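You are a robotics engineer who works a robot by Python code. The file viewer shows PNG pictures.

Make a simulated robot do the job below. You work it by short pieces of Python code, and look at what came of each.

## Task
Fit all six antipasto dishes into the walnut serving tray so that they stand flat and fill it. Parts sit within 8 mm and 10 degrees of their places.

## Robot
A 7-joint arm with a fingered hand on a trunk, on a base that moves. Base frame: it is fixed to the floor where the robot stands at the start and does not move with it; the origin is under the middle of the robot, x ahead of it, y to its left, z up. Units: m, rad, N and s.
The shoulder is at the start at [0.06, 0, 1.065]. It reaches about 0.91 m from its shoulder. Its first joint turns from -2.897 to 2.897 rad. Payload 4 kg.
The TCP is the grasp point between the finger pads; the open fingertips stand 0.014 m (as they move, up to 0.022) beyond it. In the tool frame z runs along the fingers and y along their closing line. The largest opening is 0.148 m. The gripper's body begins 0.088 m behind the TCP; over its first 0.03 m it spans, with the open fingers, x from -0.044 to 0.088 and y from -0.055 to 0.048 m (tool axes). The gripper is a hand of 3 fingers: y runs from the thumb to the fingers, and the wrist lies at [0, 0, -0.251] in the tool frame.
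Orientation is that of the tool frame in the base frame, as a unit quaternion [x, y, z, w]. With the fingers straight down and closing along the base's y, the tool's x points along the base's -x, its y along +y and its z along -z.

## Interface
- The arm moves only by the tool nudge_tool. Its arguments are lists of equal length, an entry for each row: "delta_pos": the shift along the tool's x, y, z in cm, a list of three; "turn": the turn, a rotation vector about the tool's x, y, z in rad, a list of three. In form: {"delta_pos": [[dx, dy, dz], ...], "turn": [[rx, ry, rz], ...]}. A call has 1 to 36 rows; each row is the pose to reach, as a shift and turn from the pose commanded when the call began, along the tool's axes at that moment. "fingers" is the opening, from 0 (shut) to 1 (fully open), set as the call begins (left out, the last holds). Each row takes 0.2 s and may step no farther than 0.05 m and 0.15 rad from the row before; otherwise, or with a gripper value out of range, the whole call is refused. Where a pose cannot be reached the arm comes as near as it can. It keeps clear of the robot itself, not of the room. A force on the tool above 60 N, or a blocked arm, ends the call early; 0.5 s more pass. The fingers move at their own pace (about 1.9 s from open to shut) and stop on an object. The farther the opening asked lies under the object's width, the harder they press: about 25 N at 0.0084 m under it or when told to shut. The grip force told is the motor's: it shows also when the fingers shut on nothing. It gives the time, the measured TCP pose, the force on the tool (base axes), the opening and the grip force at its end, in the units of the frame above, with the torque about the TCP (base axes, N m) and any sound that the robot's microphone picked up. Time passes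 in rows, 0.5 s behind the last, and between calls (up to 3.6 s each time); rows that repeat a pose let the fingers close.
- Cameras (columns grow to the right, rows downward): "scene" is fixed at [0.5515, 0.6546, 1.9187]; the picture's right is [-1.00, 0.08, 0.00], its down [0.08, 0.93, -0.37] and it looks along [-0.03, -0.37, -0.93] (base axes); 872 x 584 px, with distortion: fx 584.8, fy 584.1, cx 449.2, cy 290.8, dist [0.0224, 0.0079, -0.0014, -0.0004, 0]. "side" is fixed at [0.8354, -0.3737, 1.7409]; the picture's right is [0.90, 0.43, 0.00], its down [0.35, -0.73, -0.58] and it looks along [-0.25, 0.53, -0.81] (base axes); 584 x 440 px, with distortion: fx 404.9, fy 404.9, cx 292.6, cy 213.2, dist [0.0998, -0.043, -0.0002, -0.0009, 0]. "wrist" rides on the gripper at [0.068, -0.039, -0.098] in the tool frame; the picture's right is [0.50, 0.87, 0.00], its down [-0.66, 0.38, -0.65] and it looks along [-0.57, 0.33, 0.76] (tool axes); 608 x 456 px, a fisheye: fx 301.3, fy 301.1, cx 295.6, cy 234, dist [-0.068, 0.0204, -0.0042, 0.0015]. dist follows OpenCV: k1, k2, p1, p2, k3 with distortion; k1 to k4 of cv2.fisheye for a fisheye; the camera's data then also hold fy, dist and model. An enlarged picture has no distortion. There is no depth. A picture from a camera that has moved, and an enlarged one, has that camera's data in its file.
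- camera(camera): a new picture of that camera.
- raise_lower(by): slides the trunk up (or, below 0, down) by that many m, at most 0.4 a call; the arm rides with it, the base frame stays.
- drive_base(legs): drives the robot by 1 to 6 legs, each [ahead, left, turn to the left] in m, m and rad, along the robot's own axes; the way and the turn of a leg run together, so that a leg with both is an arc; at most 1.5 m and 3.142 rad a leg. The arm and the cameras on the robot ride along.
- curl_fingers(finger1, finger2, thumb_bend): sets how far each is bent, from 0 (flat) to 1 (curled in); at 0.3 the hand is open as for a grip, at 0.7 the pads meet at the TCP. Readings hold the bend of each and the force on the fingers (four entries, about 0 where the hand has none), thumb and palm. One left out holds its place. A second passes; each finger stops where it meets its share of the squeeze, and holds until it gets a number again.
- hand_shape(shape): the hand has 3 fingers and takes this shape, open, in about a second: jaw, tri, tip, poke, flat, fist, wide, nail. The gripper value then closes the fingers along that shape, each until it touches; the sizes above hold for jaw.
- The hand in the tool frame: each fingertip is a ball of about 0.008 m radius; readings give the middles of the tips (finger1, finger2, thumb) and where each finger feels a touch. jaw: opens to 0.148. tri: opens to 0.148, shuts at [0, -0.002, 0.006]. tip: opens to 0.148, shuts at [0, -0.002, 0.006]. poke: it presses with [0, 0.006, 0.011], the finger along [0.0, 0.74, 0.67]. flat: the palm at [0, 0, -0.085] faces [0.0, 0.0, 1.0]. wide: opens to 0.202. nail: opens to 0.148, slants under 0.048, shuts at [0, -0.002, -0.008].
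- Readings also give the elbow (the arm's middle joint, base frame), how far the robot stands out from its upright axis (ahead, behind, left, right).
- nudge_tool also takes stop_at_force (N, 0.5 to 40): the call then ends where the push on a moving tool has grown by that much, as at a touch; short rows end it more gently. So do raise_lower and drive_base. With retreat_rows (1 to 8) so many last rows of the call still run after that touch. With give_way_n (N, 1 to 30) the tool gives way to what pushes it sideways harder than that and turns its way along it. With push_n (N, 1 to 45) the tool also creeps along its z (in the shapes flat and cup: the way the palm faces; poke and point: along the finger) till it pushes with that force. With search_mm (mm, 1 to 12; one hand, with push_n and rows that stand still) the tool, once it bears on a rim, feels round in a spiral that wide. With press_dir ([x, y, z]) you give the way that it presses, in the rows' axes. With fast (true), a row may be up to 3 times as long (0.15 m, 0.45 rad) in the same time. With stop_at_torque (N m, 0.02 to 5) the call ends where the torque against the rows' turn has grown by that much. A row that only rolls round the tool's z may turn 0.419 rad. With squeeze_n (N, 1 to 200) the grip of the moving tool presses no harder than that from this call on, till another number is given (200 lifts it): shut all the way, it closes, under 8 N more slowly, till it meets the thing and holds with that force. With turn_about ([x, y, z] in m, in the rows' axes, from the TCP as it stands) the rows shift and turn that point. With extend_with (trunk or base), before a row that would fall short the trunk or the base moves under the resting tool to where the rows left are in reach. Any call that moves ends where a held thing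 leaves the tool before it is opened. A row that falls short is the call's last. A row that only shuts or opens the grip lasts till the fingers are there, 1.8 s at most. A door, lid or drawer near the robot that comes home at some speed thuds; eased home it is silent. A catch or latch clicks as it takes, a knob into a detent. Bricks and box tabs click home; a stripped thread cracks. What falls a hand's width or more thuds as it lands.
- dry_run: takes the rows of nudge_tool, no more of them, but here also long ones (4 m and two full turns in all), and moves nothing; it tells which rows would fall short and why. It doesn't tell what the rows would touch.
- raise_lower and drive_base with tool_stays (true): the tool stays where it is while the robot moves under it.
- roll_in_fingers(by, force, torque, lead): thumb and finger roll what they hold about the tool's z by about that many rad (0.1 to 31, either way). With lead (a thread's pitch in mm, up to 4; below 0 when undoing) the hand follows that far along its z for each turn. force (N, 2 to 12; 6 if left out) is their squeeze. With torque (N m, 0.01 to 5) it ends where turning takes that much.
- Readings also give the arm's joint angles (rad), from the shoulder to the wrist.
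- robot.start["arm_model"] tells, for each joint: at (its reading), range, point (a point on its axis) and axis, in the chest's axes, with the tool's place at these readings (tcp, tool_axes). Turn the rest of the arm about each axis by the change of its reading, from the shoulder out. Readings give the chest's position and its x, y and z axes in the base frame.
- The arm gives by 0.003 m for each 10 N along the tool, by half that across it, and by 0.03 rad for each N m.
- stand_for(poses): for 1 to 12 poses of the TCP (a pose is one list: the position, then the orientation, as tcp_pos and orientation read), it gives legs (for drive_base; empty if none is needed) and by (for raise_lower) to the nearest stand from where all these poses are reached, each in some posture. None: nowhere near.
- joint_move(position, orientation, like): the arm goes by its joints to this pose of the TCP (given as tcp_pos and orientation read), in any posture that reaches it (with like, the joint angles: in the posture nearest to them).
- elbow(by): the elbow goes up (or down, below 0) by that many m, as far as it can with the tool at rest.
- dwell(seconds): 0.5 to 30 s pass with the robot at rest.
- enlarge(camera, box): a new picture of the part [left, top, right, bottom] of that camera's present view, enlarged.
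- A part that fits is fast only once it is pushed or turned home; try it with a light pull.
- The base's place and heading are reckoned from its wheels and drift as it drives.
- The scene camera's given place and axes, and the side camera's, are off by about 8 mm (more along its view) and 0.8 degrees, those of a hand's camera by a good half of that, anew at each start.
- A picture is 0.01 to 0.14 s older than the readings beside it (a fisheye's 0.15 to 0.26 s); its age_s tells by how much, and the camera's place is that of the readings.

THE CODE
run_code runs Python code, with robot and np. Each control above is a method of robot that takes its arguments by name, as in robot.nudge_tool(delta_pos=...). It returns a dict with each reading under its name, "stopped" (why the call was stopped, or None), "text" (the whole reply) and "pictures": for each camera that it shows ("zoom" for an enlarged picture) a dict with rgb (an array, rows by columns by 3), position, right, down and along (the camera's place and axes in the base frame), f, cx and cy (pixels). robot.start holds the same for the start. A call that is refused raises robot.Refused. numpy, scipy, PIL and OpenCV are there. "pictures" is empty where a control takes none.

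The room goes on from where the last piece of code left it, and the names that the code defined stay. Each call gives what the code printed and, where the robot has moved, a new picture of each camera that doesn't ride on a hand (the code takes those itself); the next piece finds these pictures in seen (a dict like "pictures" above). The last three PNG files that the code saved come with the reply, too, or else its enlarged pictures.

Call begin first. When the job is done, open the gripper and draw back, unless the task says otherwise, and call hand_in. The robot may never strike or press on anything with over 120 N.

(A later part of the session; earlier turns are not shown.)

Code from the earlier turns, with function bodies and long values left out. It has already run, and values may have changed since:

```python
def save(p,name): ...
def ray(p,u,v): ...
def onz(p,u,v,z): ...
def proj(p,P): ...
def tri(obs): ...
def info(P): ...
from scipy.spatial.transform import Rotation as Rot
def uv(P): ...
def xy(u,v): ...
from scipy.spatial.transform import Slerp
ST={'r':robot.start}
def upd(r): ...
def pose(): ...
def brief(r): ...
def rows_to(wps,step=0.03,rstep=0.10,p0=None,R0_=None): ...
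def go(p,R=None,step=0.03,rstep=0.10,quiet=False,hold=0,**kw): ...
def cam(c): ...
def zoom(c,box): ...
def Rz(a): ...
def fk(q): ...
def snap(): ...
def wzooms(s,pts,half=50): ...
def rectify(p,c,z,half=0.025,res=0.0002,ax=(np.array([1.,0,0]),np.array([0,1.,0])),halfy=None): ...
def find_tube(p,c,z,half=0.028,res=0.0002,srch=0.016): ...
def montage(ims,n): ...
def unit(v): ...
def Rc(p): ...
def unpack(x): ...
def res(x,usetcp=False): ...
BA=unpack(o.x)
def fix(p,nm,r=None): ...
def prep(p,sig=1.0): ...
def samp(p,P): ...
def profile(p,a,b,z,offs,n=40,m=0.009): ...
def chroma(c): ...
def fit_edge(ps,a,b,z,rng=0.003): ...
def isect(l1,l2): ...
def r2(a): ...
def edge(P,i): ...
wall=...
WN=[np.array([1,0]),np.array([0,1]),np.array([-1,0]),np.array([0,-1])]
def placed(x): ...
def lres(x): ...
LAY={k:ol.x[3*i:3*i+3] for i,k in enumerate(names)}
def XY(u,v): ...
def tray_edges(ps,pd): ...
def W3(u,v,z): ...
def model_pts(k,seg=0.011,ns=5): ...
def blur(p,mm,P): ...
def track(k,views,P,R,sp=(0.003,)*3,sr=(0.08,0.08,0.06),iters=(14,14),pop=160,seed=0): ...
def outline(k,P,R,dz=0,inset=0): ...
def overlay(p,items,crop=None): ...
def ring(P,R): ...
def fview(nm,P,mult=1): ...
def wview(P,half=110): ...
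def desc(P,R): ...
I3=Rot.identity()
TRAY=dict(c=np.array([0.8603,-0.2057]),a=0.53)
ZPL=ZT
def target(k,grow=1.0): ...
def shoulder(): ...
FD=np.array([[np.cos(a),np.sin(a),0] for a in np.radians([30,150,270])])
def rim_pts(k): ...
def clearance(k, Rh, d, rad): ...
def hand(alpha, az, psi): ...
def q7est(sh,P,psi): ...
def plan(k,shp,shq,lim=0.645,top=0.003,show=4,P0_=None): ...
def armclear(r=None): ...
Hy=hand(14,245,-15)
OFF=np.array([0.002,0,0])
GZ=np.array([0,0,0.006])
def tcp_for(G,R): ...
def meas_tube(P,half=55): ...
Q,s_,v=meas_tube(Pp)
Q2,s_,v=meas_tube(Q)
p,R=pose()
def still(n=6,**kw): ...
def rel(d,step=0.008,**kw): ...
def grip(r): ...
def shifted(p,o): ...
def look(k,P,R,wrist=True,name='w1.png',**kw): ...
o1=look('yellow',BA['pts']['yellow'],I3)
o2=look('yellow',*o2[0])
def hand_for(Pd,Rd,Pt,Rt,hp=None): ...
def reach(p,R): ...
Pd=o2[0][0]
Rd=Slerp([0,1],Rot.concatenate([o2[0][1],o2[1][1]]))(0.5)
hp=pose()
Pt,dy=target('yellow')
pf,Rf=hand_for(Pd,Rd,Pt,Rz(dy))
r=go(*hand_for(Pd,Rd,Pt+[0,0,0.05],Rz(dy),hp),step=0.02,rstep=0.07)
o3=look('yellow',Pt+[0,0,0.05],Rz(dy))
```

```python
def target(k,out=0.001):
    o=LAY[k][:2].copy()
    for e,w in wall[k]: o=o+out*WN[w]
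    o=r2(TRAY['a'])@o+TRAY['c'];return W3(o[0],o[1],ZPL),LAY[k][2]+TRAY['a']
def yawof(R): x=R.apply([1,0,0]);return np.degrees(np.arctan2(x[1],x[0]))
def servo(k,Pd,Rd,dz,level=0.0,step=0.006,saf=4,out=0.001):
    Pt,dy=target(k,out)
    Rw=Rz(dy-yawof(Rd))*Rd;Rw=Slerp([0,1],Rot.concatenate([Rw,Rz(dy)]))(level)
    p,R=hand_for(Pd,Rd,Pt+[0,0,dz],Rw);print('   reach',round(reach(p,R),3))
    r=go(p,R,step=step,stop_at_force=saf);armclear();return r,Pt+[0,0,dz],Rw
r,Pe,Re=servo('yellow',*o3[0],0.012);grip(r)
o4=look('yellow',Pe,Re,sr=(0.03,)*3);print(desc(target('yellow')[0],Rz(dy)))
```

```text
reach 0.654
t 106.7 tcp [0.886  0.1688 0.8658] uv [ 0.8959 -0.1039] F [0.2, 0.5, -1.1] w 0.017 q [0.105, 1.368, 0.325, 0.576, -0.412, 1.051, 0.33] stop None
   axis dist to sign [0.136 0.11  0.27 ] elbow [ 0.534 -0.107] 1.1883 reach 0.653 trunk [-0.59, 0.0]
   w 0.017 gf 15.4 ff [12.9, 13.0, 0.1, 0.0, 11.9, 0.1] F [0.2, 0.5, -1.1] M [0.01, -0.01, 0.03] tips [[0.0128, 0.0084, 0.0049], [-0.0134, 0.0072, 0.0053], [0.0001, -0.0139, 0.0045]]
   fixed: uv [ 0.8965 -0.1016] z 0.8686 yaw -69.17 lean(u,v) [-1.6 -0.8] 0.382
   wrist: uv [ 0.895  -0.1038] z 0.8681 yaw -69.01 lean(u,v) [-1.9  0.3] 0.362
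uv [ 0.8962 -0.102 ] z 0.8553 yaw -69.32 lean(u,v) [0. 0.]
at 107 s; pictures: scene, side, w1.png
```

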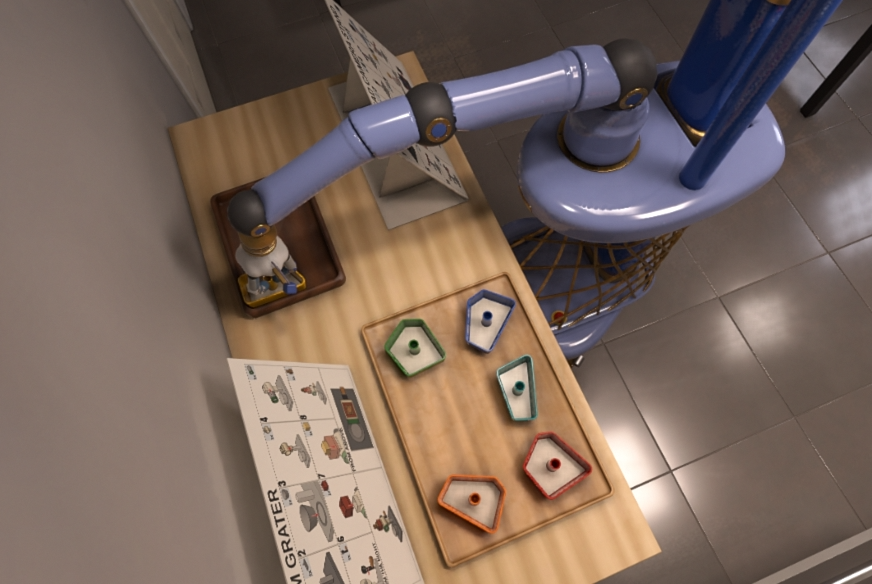

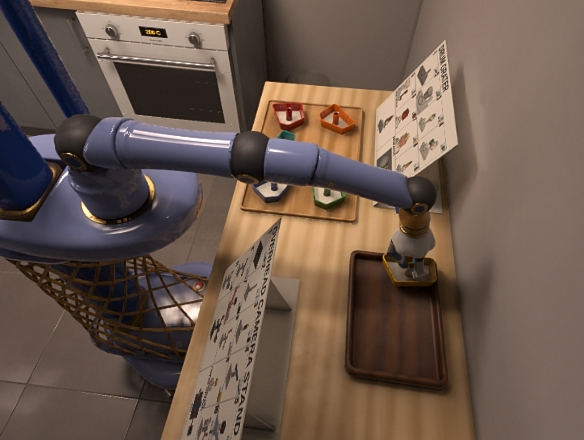

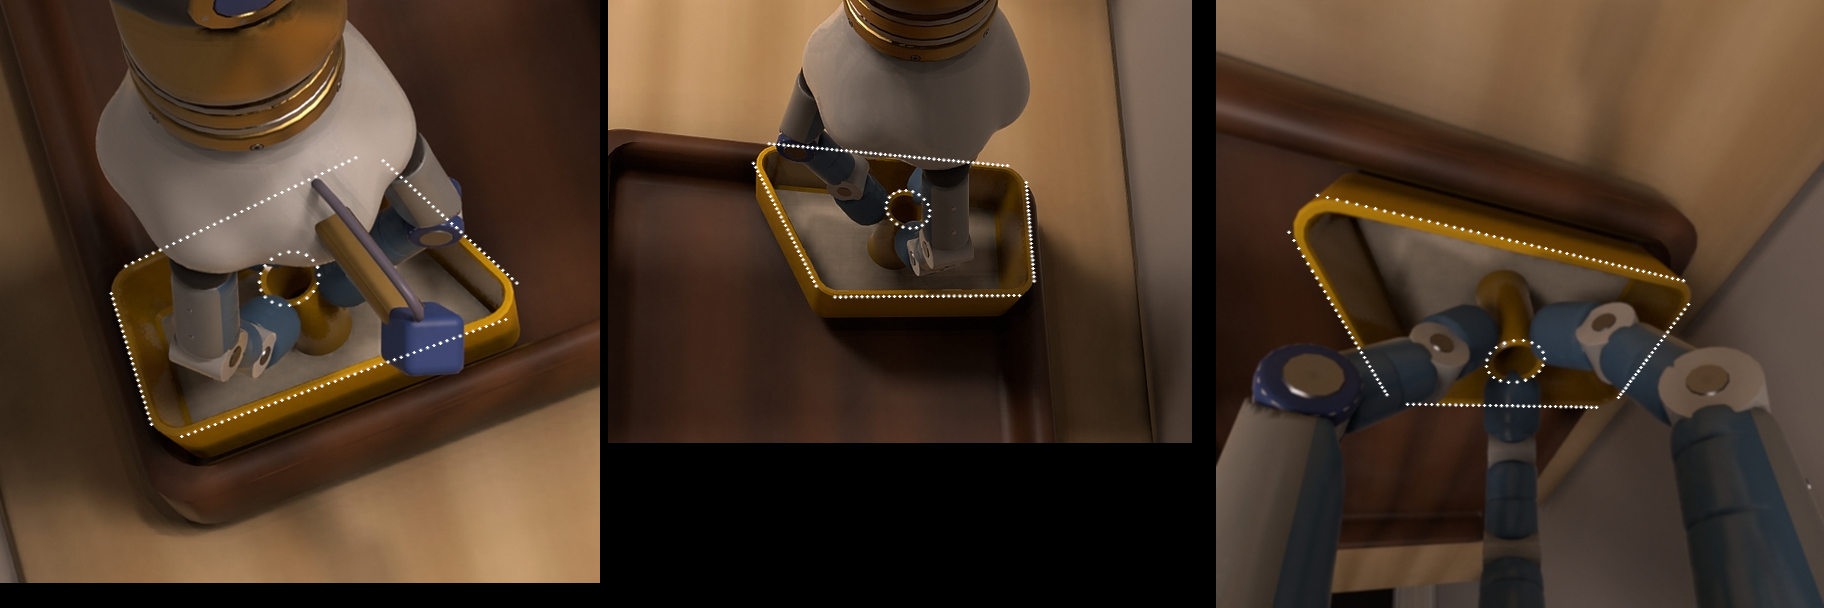

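```python
r,Pe,Re=servo('yellow',*o4[0],-0.006,step=0.002,saf=3);grip(r)
r=upd(robot.dwell(seconds=0.6));grip(r)
o5=look('yellow',Pe+[0,0,0.006],Re,sp=(0.002,0.002,0.004),sr=(0.03,)*3)
```

```text
reach 0.655
t 109.4 tcp [0.8862 0.1689 0.855 ] uv [ 0.8962 -0.1038] F [0.3, -0.9, -0.2] w 0.0172 q [0.103, 1.391, 0.319, 0.564, -0.41, 1.038, 0.33] stop stopped in row 8: the force on the tool changed by as much as was asked; the commanded pose now lies on the row's line, as far along as the tool got
   axis dist to sign [0.131 0.107 0.269] elbow [ 0.538 -0.103] 1.1834 reach 0.654 trunk [-0.59, 0.0]
   w 0.0172 gf 15.7 ff [13.6, 13.6, 0.0, 0.0, 12.5, 0.0] F [0.3, -0.9, -0.2] M [-0.05, 0.02, -0.02] tips [[0.0128, 0.0084, 0.0049], [-0.0131, 0.0082, 0.0045], [0.0001, -0.0139, 0.0045]]
   w 0.0172 gf 15.2 ff [13.5, 13.5, 0.1, 0.0, 12.5, 0.1] F [0.3, 0.3, -1.1] M [-0.02, 0.03, 0.03] tips [[0.0128, 0.0084, 0.0049], [-0.0131, 0.0082, 0.0045], [0.0001, -0.0139, 0.0045]]
   fixed: uv [ 0.8961 -0.1015] z 0.8570 yaw -69.25 lean(u,v) [-0.4 -0.6] 0.383
   wrist: uv [ 0.8951 -0.1038] z 0.8570 yaw -68.98 lean(u,v) [-0.7  0.6] 0.385
at 110 s; pictures: scene, side, w1.png
```

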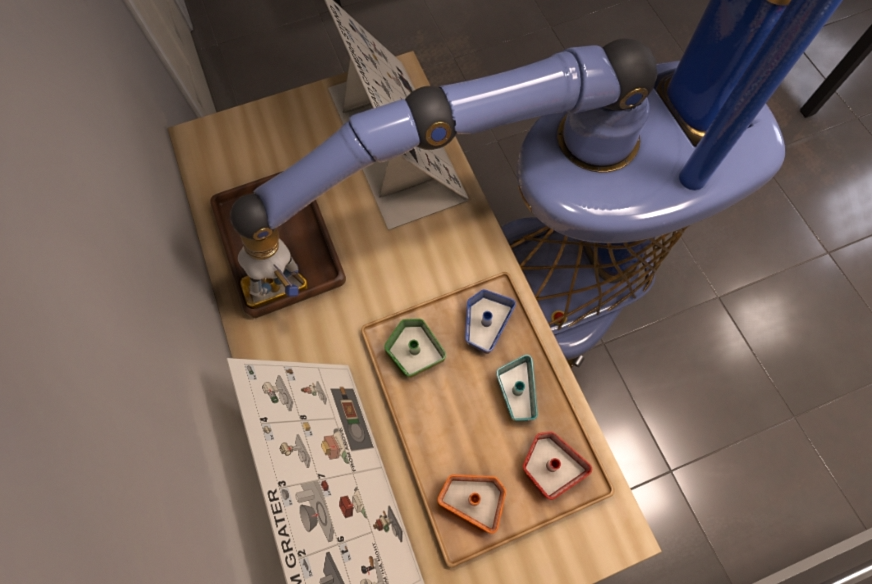

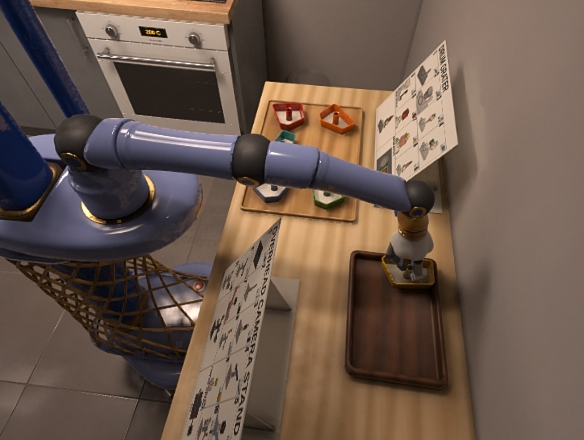

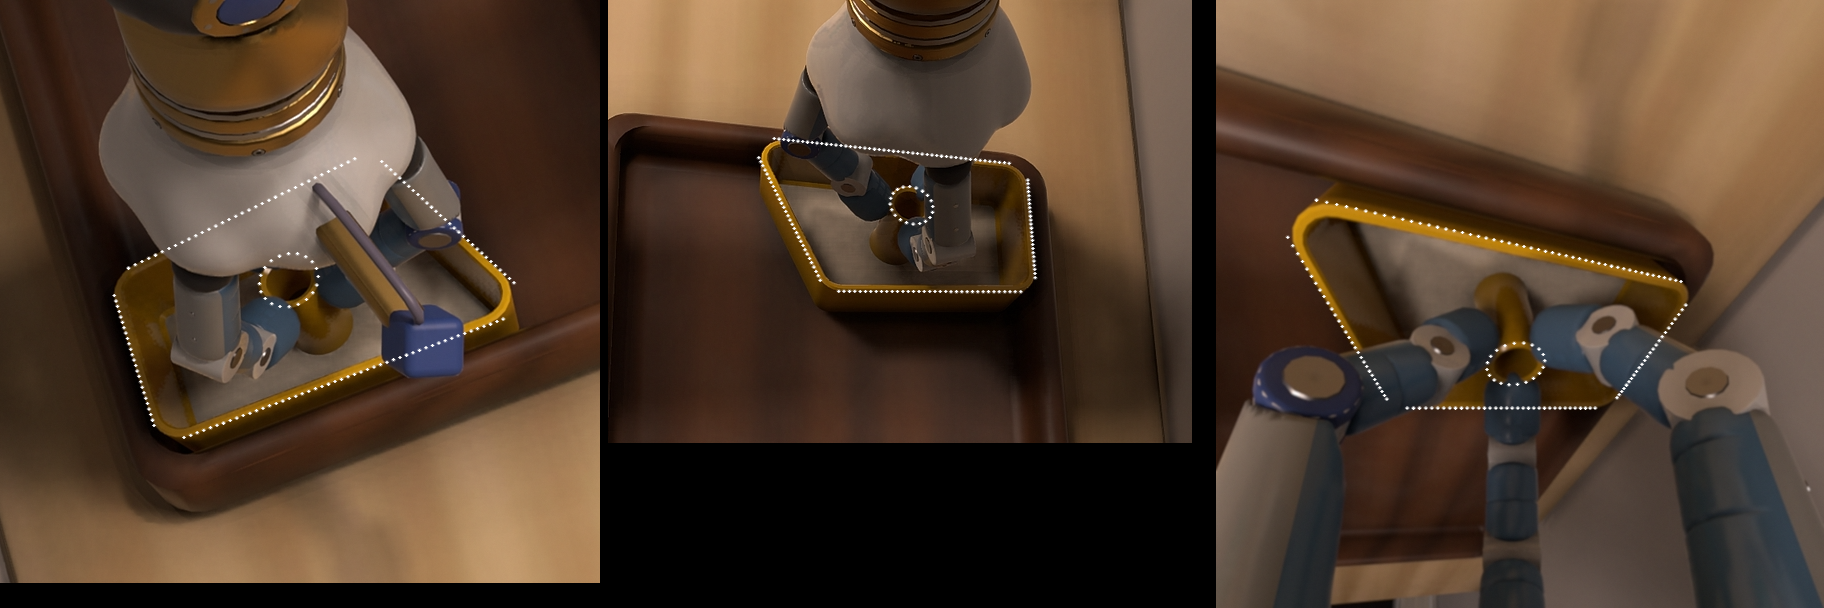

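```python
r=still(7,fingers=0.18);grip(r)
r=rel([0,0,0.03],step=0.006,stop_at_force=4);grip(r)
p,R=pose();go(W3(0.80,0.03,0.95),R,step=0.025)
Hg=hand(17,285,-20)
print([ (a,az,psi,round(clearance('green',hand(a,az,psi),0.008,0.0215)*1000,1),np.round(hand(a,az,psi).apply(FD)[:,2]*18.2,1).tolist(),round(reach(tcp_for(target('green')[0]+OFF,Rz(-94.5)*hand(a,az,psi)),Rz(-94.5)*hand(a,az,psi)),3)) for a,az,psi in ((17,285,-20),(17,280,-100),(18,280,-105),(18,280,15),(18,285,-40),(18,290,-20))])
DONE={}
DONE['yellow']=look('yellow',*o5[0],wrist=False,sr=(0.03,)*3)[0]
```

```text
w 0.0261 gf 0.1 ff [0.2, 0.0, 0.0, 0.0, 0.0, 0.0] F [-0.9, -0.3, -0.1] M [0.01, -0.01, -0.05] tips [[0.0186, 0.0097, 0.0058], [-0.0181, 0.01, 0.0062], [0.0, -0.0212, 0.006]]
t 114.3 tcp [0.8884 0.1683 0.8837] uv [ 0.8981 -0.1051] F [-0.1, -0.8, 0.6] w 0.0261 q [0.106, 1.337, 0.321, 0.585, -0.401, 1.072, 0.326] stop None
   w 0.0261 gf 0.1 ff [0.0, 0.1, 0.0, 0.1, 0.0, 0.0] F [-0.1, -0.8, 0.6] M [-0.01, 0.01, 0.0] tips [[0.0186, 0.0097, 0.0058], [-0.0181, 0.01, 0.0062], [0.0, -0.0212, 0.006]]
t 116.4 tcp [0.7514 0.2695 0.9492] uv [0.7976 0.0325] F [0.7, 1.0, 0.0] w 0.0261 q [-0.061, 0.878, 0.272, 1.299, -0.4, 0.85, 0.686] stop None
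[(17, 285, -20, np.float64(5.9), [4.8, -0.5, -4.4], np.float64(0.642)), (17, 280, -100, np.float64(4.8), [3.4, -5.2, 1.8], np.float64(0.642)), (18, 280, -105, np.float64(3.4), [3.2, -5.6, 2.4], np.float64(0.638)), (18, 280, 15, np.float64(3.4), [2.4, 3.2, -5.6], np.float64(0.638)), (18, 285, -40, np.float64(3.6), [5.6, -2.4, -3.2], np.float64(0.638)), (18, 290, -20, np.float64(6.1), [5.3, -1.0, -4.3], np.float64(0.639))]
   fixed: uv [ 0.8961 -0.1012] z 0.8566 yaw -68.47 lean(u,v) [0.2 0. ] 0.552
at 117 s; pictures: scene, side, w1.png
```

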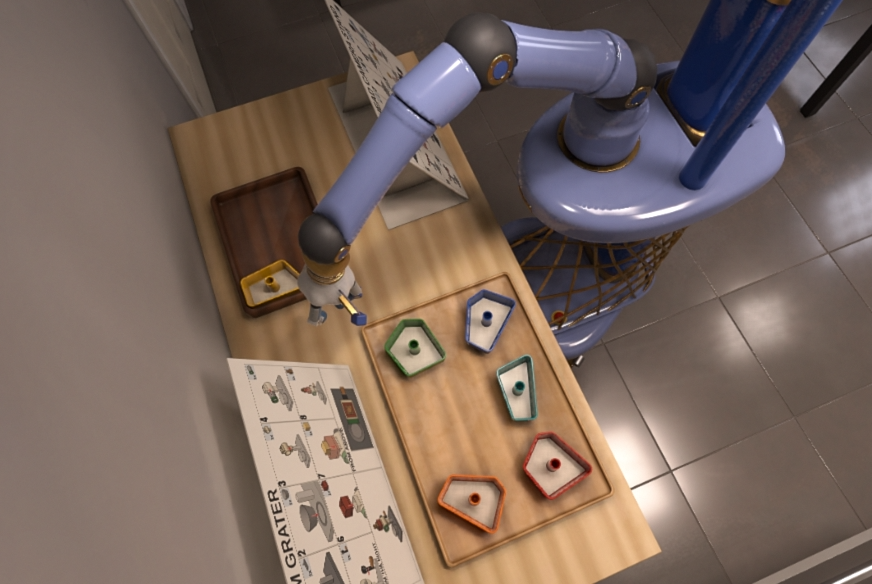

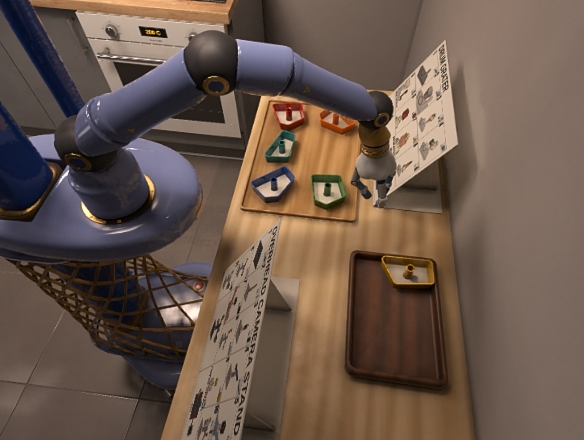

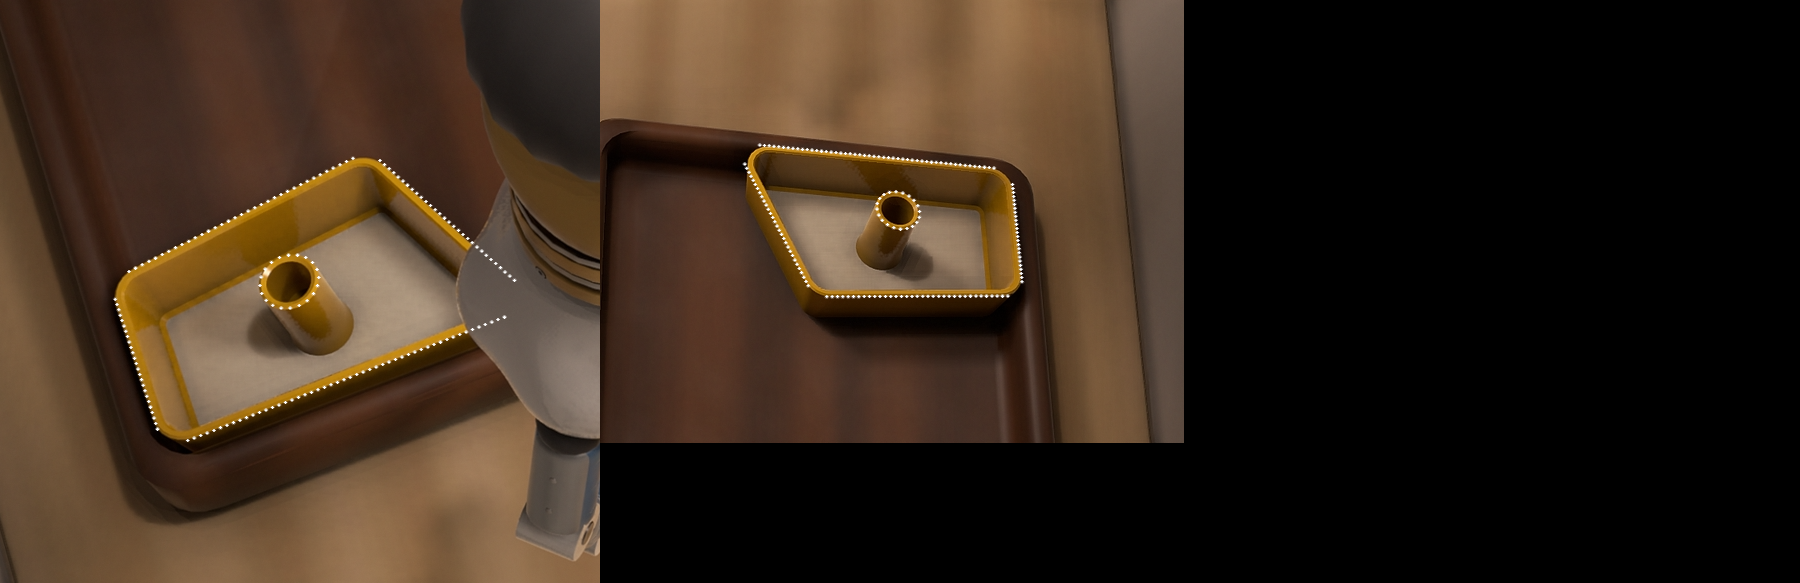

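```python
ZPL=0.8566
OFF=OFF+W3(-0.0005,-0.002,0)
def approach(k,H,d,via=None,f=0.18):
    Pp=BA['pts'][k]+OFF
    go(tcp_for(Pp+[0,0,0.08],H),H,fingers=f,rstep=0.1);armclear()
    go(tcp_for(Pp+[0,0,0.02],H),H,step=0.015)
    Q,s_,v=meas_tube(Pp)
    if s_<0.35: print('poor detection');save(v,'w2.png');return None
    go(tcp_for(Q+[0,0,0.012],H),H,step=0.008)
    Q,s_,v=meas_tube(Q);p,R=pose();print('   grasp centre - tube',((p+R.apply(GZ)-Q)*1000).round(1))
    r=go(tcp_for(Q-[0,0,d],H),H,step=0.006,stop_at_force=4);print('   ',r['finger forces'])
    for it in range(2):
        Q2,s_,v=meas_tube(Q);p,R=pose();e=p+R.apply(GZ)-Q2;print('   grasp centre - tube',(e*1000).round(1))
        if s_<0.33 or r['stopped'] or np.linalg.norm(e+[0,0,d])<0.0011 or it==1: break
        go(tcp_for(Q2-[0,0,d],H),H,step=0.006)
    save(wview(Q,110),'w2.png');return Q2
Hg=hand(18,281,15)
Q=approach('green',Hg,0.0075)
```

```text
t 120.8 tcp [0.6084 0.3274 0.9409] uv [0.6785 0.1305] F [-0.9, 0.4, 0.6] w 0.0261 q [0.356, 0.932, 0.93, 1.698, -0.639, 0.731, -0.773] stop None
   axis dist to sign [0.288 0.209 0.237] elbow [ 0.473 -0.15 ] 1.3387 reach 0.491 trunk [-0.59, 0.0]
t 122.0 tcp [0.6066 0.3262 0.881 ] uv [0.6764 0.1299] F [-0.4, 0.4, -0.1] w 0.0261 q [0.305, 1.019, 0.834, 1.707, -0.703, 0.616, -0.759] stop None
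   tube by wrist - guess mm [-0.5 -0.5  0. ] r 0.0073 score 0.48
t 123.1 tcp [0.6059 0.3259 0.8749] uv [0.6756 0.1298] F [-1.2, -1.4, -0.5] w 0.0261 q [0.298, 1.031, 0.822, 1.705, -0.71, 0.604, -0.759] stop None
   tube by wrist - guess mm [-0.4  0.8  0. ] r 0.0074 score 0.48
   grasp centre - tube [ 0.3 -0.5 13.9]
t 124.8 tcp [0.6065 0.3262 0.8519] uv [0.6763 0.1299] F [-0.7, -0.3, -0.6] w 0.0261 q [0.276, 1.068, 0.787, 1.695, -0.73, 0.567, -0.754] stop None
    [0.0, 0.0, 0.1, 0.1, 0.0, 0.0]
   tube by wrist - guess mm [-0.1 -0.4  0. ] r 0.0074 score 0.44
   grasp centre - tube [-0.3 -0.1 -8.6]
t 125.7 tcp [0.6077 0.326  0.856 ] uv [0.6774 0.1294] F [0.2, -0.3, 0.5] w 0.0261 q [0.279, 1.066, 0.789, 1.695, -0.73, 0.572, -0.757] stop None
   tube by wrist - guess mm [2.1 1.9 0. ] r 0.0076 score 0.44
   grasp centre - tube [-0.2 -2.2 -5. ]
at 126 s; pictures: scene, side, w2.png
```

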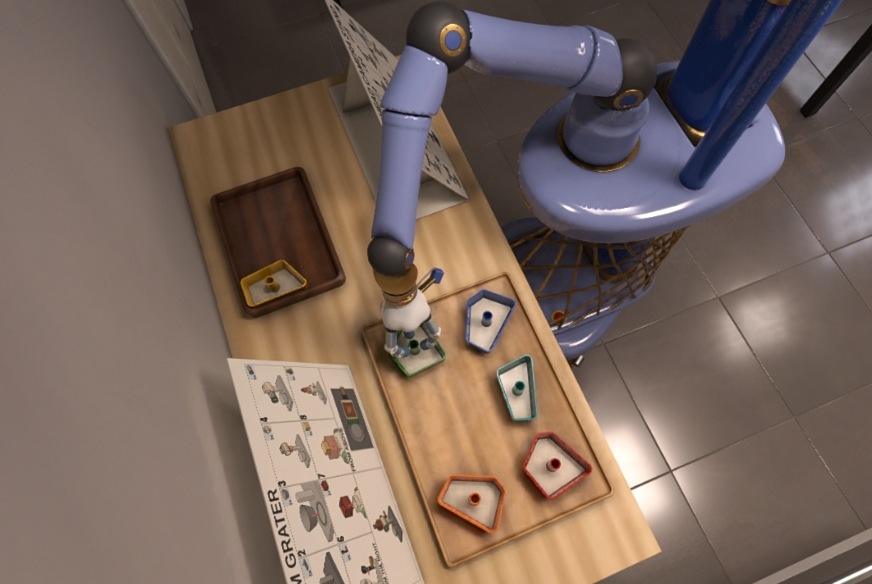

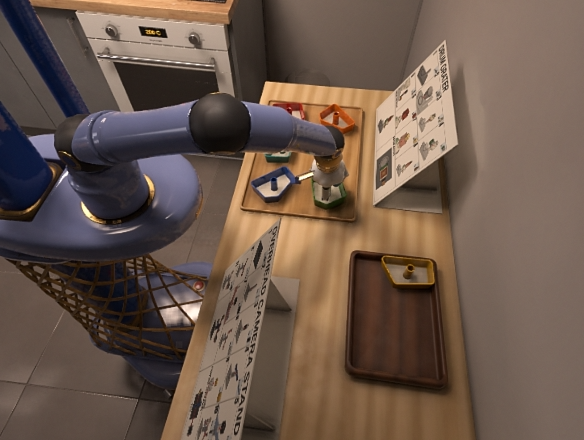

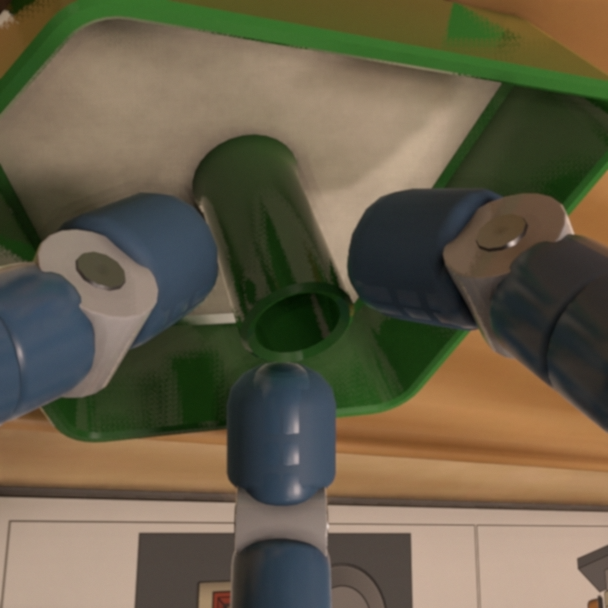

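```python
rel([0,0.0008,-0.001])
def close_lift(k,sq=15):
    r=still(7,fingers=0.0,squeeze_n=sq);grip(r)
    r=rel([0,0,0.02],step=0.005);grip(r)
    return look(k,BA['pts'][k]+[0,0,0.021],I3,sr=(0.08,0.08,0.05))
o2=close_lift('green')
```

```text
t 126.7 tcp [0.6065 0.3271 0.8536] uv [0.6766 0.1308] F [-0.3, -0.1, -0.8] w 0.0261 q [0.274, 1.068, 0.787, 1.693, -0.73, 0.567, -0.752] stop None
   w 0.0174 gf 14.6 ff [12.9, 12.9, 0.0, 0.0, 12.5, 0.0] F [-0.6, 0.2, -0.2] M [-0.01, 0.0, 0.0] tips [[0.0146, 0.0076, 0.0047], [-0.0134, 0.0084, 0.0051], [-0.0003, -0.0136, 0.0054]]
t 130.4 tcp [0.6066 0.3283 0.8713] uv [0.677  0.1319] F [0.4, 0.9, -1.5] w 0.0181 q [0.29, 1.033, 0.815, 1.7, -0.707, 0.6, -0.759] stop None
   w 0.0181 gf 15.3 ff [12.7, 13.3, 0.0, 0.0, 12.1, 0.0] F [0.4, 0.9, -1.5] M [0.0, -0.03, 0.0] tips [[0.014, 0.0074, 0.0051], [-0.0129, 0.0069, 0.0049], [0.0005, -0.0151, 0.0049]]
   fixed: uv [0.6757 0.1343] z 0.8768 yaw 2.20 lean(u,v) [ 0.  -3.8] 0.332
   wrist: uv [0.6753 0.1346] z 0.8762 yaw 2.57 lean(u,v) [-0.9 -4.1] 0.342
at 131 s; pictures: scene, side, w1.png
```

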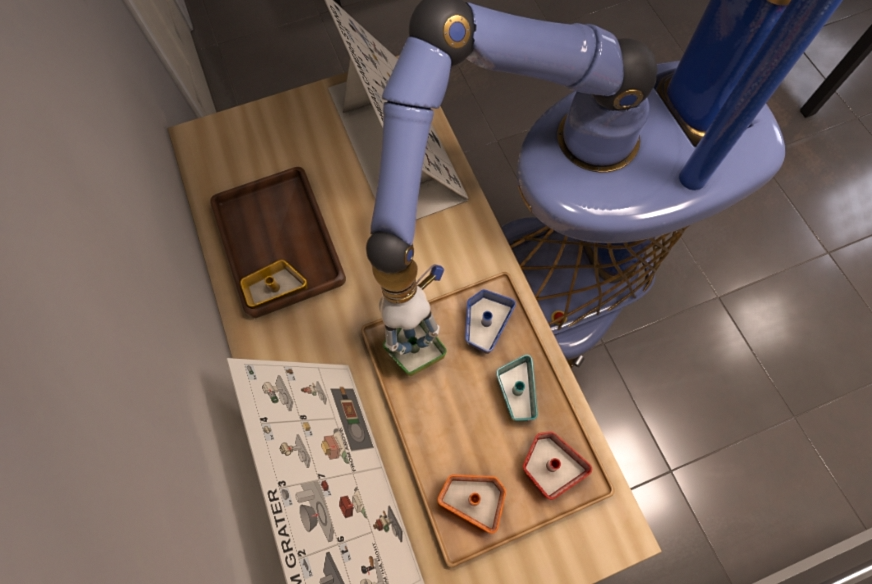

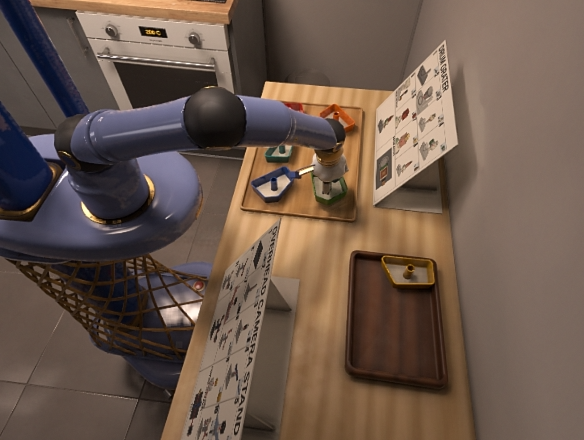

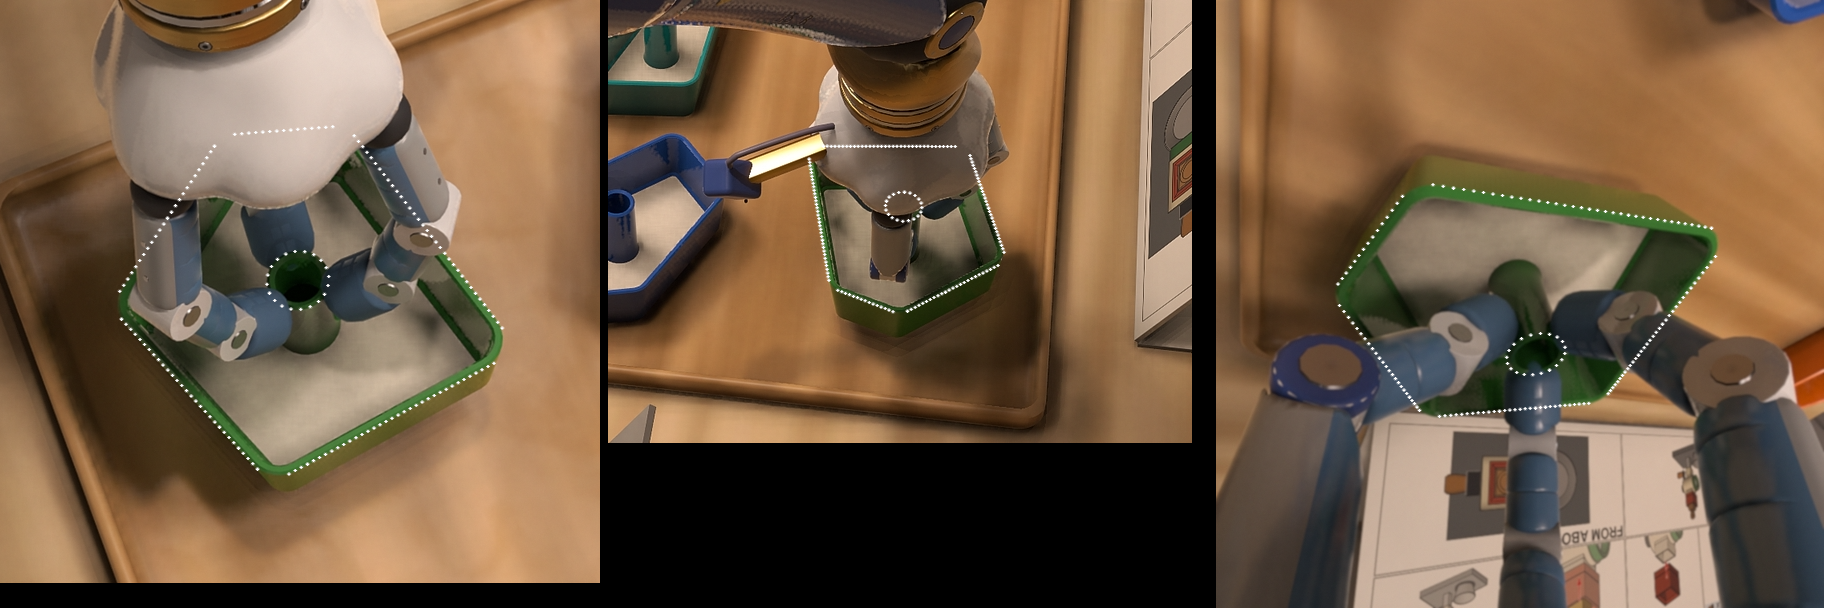

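```python
def carry(k,o,level=1.0,via=(0.76,0.05),zc=0.935,elb=True):
    Pd=o[0][0];Rd=Slerp([0,1],Rot.concatenate([o[0][1],o[1][1]]))(0.5);hp=pose()
    Pt,dy=target(k)
    tl=Slerp([0,1],Rot.concatenate([Rz(-yawof(Rd))*Rd,I3]))(level)
    print('final reach',round(reach(*hand_for(Pd,Rd,Pt,Rz(dy)*tl)),4))
    r=go(*hand_for(Pd,Rd,np.r_[Pd[:2],zc],tl,hp),step=0.015)
    if r['stopped']: return
    r=go(*hand_for(Pd,Rd,W3(*via,zc),Rz(dy*0.6)*tl,hp),step=0.02,rstep=0.07);armclear()
    if r['stopped']: return
    if elb: r=upd(robot.elbow(by=0.05));armclear()
    r=go(*hand_for(Pd,Rd,np.r_[Pt[:2],zc],Rz(dy)*tl,hp),step=0.02,rstep=0.07);armclear()
    if r['stopped']: return
    r=go(*hand_for(Pd,Rd,Pt+[0,0,0.045],Rz(dy)*tl,hp),step=0.012);armclear();grip(r)
    o=look(k,Pt+[0,0,0.045],Rz(dy)*tl,sr=(0.05,0.05,0.04));print('   goal :',desc(Pt,Rz(dy)));return o
o3=carry('green',o2,0.7)
```

```text
final reach 0.6518
t 132.1 tcp [0.6064 0.325  0.9305] uv [0.6758 0.1288] F [-0.6, 0.0, -1.0] w 0.0181 q [0.304, 0.92, 0.881, 1.696, -0.658, 0.737, -0.705] stop None
t 135.4 tcp [0.7121 0.2739 0.9321] uv [0.7614 0.0484] F [0.0, 0.7, -0.9] w 0.0181 q [0.141, 0.813, 0.494, 1.597, -0.52, 0.588, 0.079] stop None
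   axis dist to sign [0.311 0.209 0.218] elbow [ 0.466 -0.103] 1.3627 reach 0.513 trunk [-0.59, 0.0]
   axis dist to sign [0.316 0.213 0.219] elbow [ 0.463 -0.084] 1.3651 reach 0.513 trunk [-0.59, 0.0]
t 139.7 tcp [0.9179 0.0899 0.9318] uv [ 0.9028 -0.1887] F [0.8, -0.5, -0.9] w 0.0176 q [0.209, 1.222, 0.208, 0.667, -0.26, 1.0, 0.105] stop None
   axis dist to sign [0.179 0.149 0.267] elbow [ 0.521 -0.143] 1.2355 reach 0.646 trunk [-0.59, 0.0]
t 140.6 tcp [0.9189 0.0933 0.8995] uv [ 0.9048 -0.1858] F [-0.2, -0.6, -1.7] w 0.0175 q [0.204, 1.292, 0.204, 0.628, -0.255, 0.976, 0.11] stop None
   axis dist to sign [0.158 0.127 0.262] elbow [ 0.525 -0.139] 1.2146 reach 0.649 trunk [-0.59, 0.0]
   w 0.0175 gf 15.0 ff [13.0, 12.1, 0.0, 0.1, 11.2, 0.1] F [-0.2, -0.6, -1.7] M [0.03, 0.01, 0.0] tips [[0.0136, 0.007, 0.0042], [-0.0126, 0.0079, 0.0049], [0.0, -0.0145, 0.005]]
   fixed: uv [ 0.9063 -0.1846] z 0.9022 yaw -93.50 lean(u,v) [-2.6  0.6] 0.331
   wrist: uv [ 0.9042 -0.1832] z 0.9030 yaw -93.86 lean(u,v) [-2.5  1. ] 0.33
   goal : uv [ 0.9036 -0.1855] z 0.8566 yaw -94.48 lean(u,v) [0. 0.]
at 141 s; pictures: scene, side, w1.png
```

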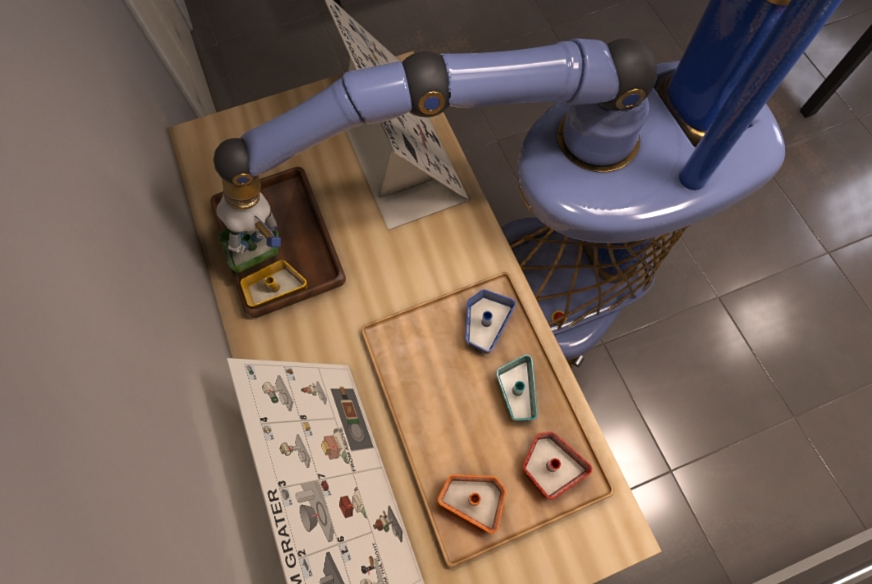

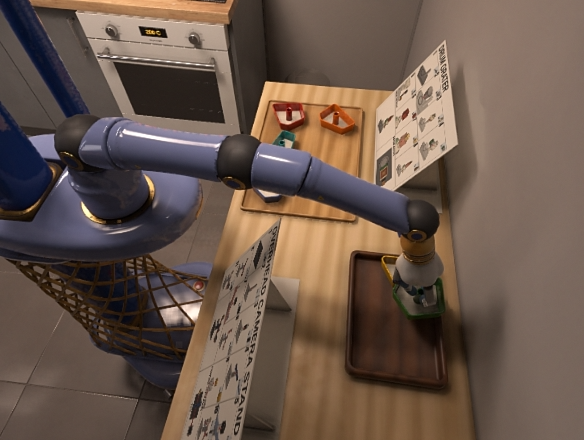

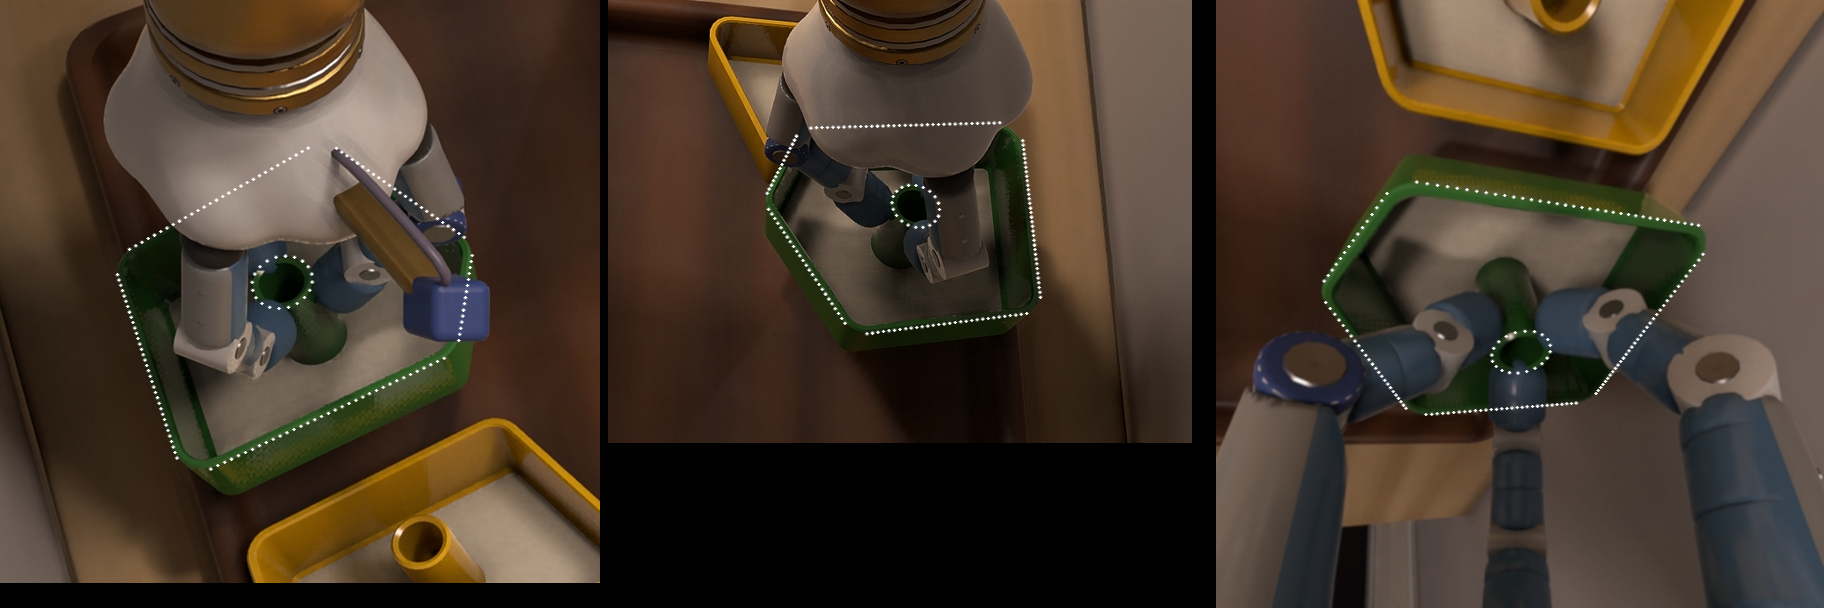

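```python
r,Pe,Re=servo('green',*o3[0],0.035,level=0.3,out=0.0)
r=rel([0,0,-0.023],step=0.005,stop_at_force=3);grip(r);armclear()
o4=look('green',Pe-[0,0,0.023],Re,sr=(0.03,)*3)
```

```text
reach 0.65
t 141.9 tcp [0.9171 0.0897 0.888 ] uv [ 0.902  -0.1887] F [0.5, 0.1, -1.2] w 0.0175 q [0.204, 1.314, 0.201, 0.613, -0.251, 0.981, 0.12] stop None
   axis dist to sign [0.151 0.119 0.26 ] elbow [ 0.525 -0.142] 1.2071 reach 0.651 trunk [-0.59, 0.0]
t 143.3 tcp [0.9165 0.0905 0.8642] uv [ 0.9016 -0.1877] F [0.4, 0.7, -1.0] w 0.0175 q [0.201, 1.356, 0.197, 0.597, -0.251, 0.953, 0.12] stop None
   w 0.0175 gf 14.9 ff [12.8, 12.1, 0.0, 0.0, 11.1, 0.0] F [0.4, 0.7, -1.0] M [0.01, 0.02, 0.03] tips [[0.0136, 0.007, 0.0042], [-0.0126, 0.0079, 0.0049], [0.0, -0.0145, 0.005]]
   axis dist to sign [0.135 0.103 0.255] elbow [ 0.531 -0.14 ] 1.1919 reach 0.652 trunk [-0.59, 0.0]
   fixed: uv [ 0.9031 -0.1858] z 0.8686 yaw -94.23 lean(u,v) [-2.  -0.2] 0.346
   wrist: uv [ 0.9012 -0.1851] z 0.8677 yaw -94.43 lean(u,v) [-1.8  0.6] 0.326
at 144 s; pictures: scene, side, w1.png
```

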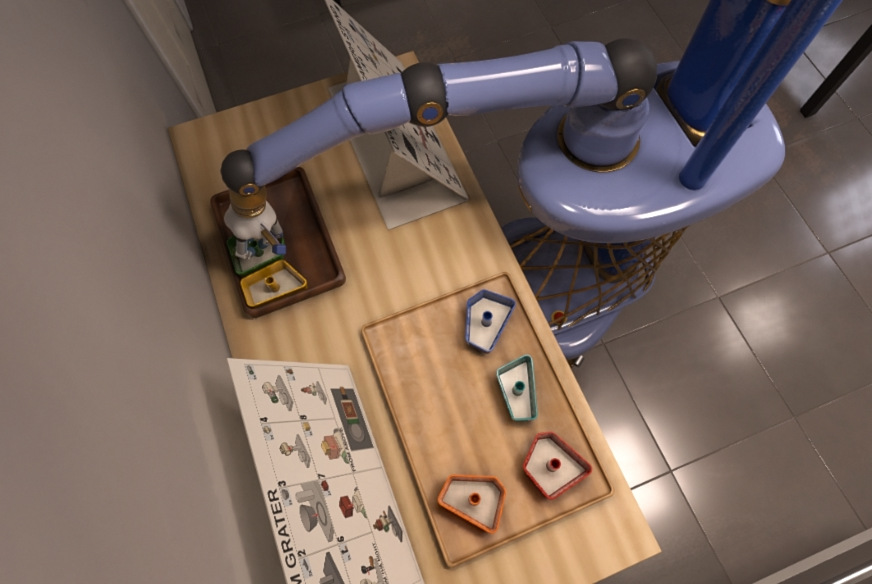

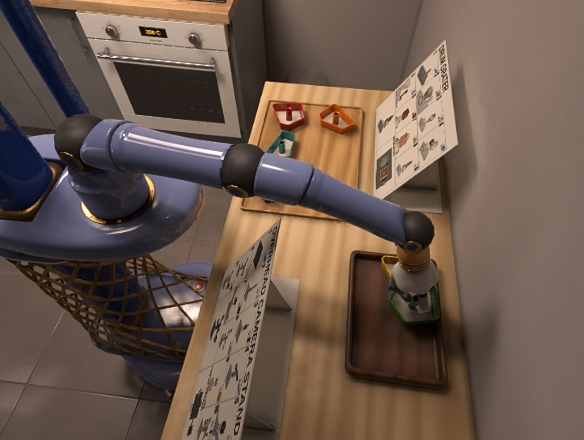

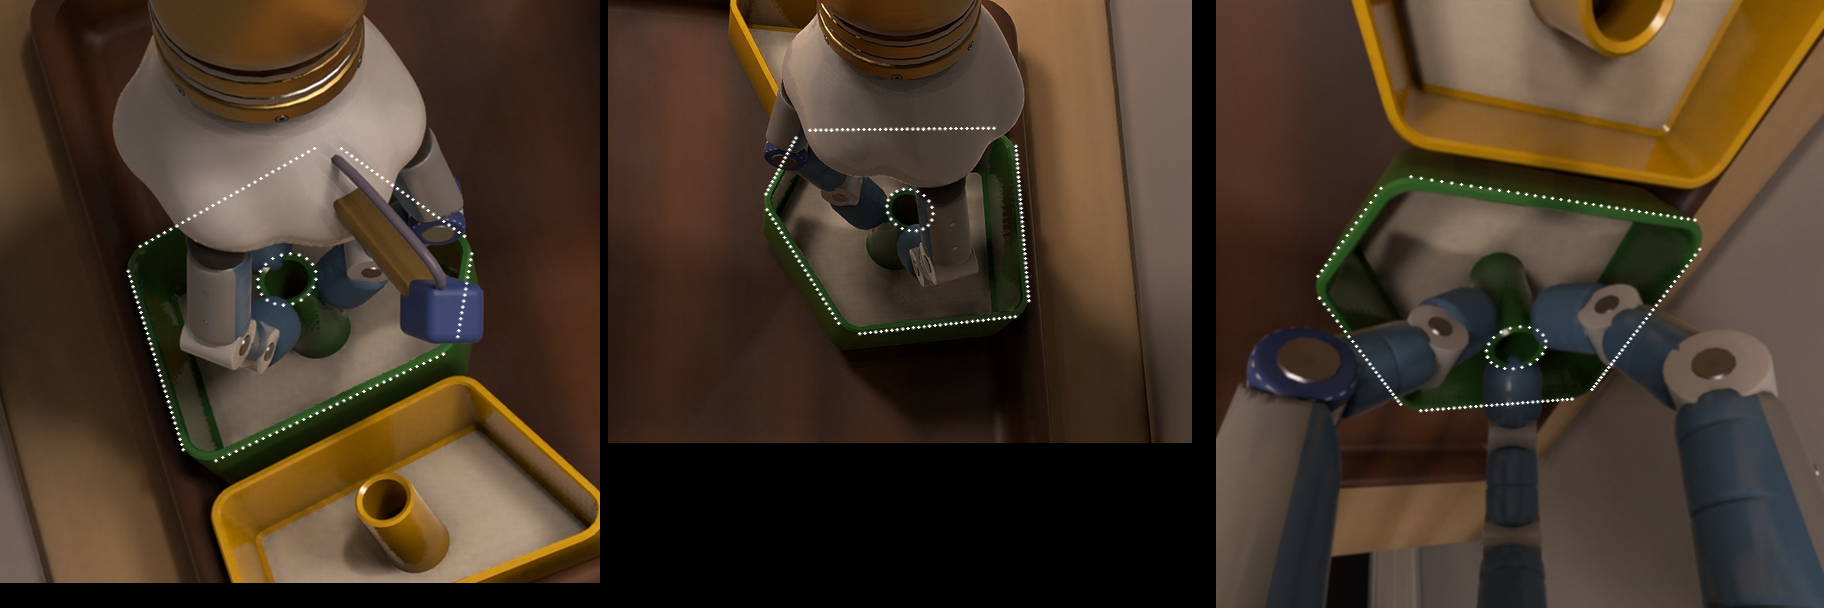

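```python
r=rel([0,0,-0.016],step=0.002,stop_at_force=3);grip(r);armclear()
o5=look('green',np.r_[o4[0][0][:2],0.857],o4[0][1],sp=(0.002,0.002,0.004),sr=(0.03,)*3)
```

```text
t 146.1 tcp [0.9183 0.0912 0.8525] uv [ 0.9036 -0.1876] F [0.5, -0.7, -1.1] w 0.0176 q [0.199, 1.386, 0.195, 0.572, -0.25, 0.948, 0.117] stop stopped in row 9: the force on the tool changed by as much as was asked; the commanded pose now lies on the row's line, as far along as the tool got
   w 0.0176 gf 14.9 ff [13.1, 12.6, 0.0, 0.0, 11.9, 0.0] F [0.5, -0.7, -1.1] M [-0.03, 0.04, -0.04] tips [[0.0128, 0.008, 0.0048], [-0.0126, 0.0079, 0.0049], [0.0, -0.0145, 0.005]]
   axis dist to sign [0.125 0.091 0.255] elbow [ 0.531 -0.138] 1.1801 reach 0.654 trunk [-0.59, 0.0]
   fixed: uv [ 0.9039 -0.1857] z 0.8568 yaw -94.25 lean(u,v) [-0.7  0.2] 0.351
   wrist: uv [ 0.9031 -0.1848] z 0.8558 yaw -94.45 lean(u,v) [-0.6  0.6] 0.334
at 147 s; pictures: scene, side, w1.png
```

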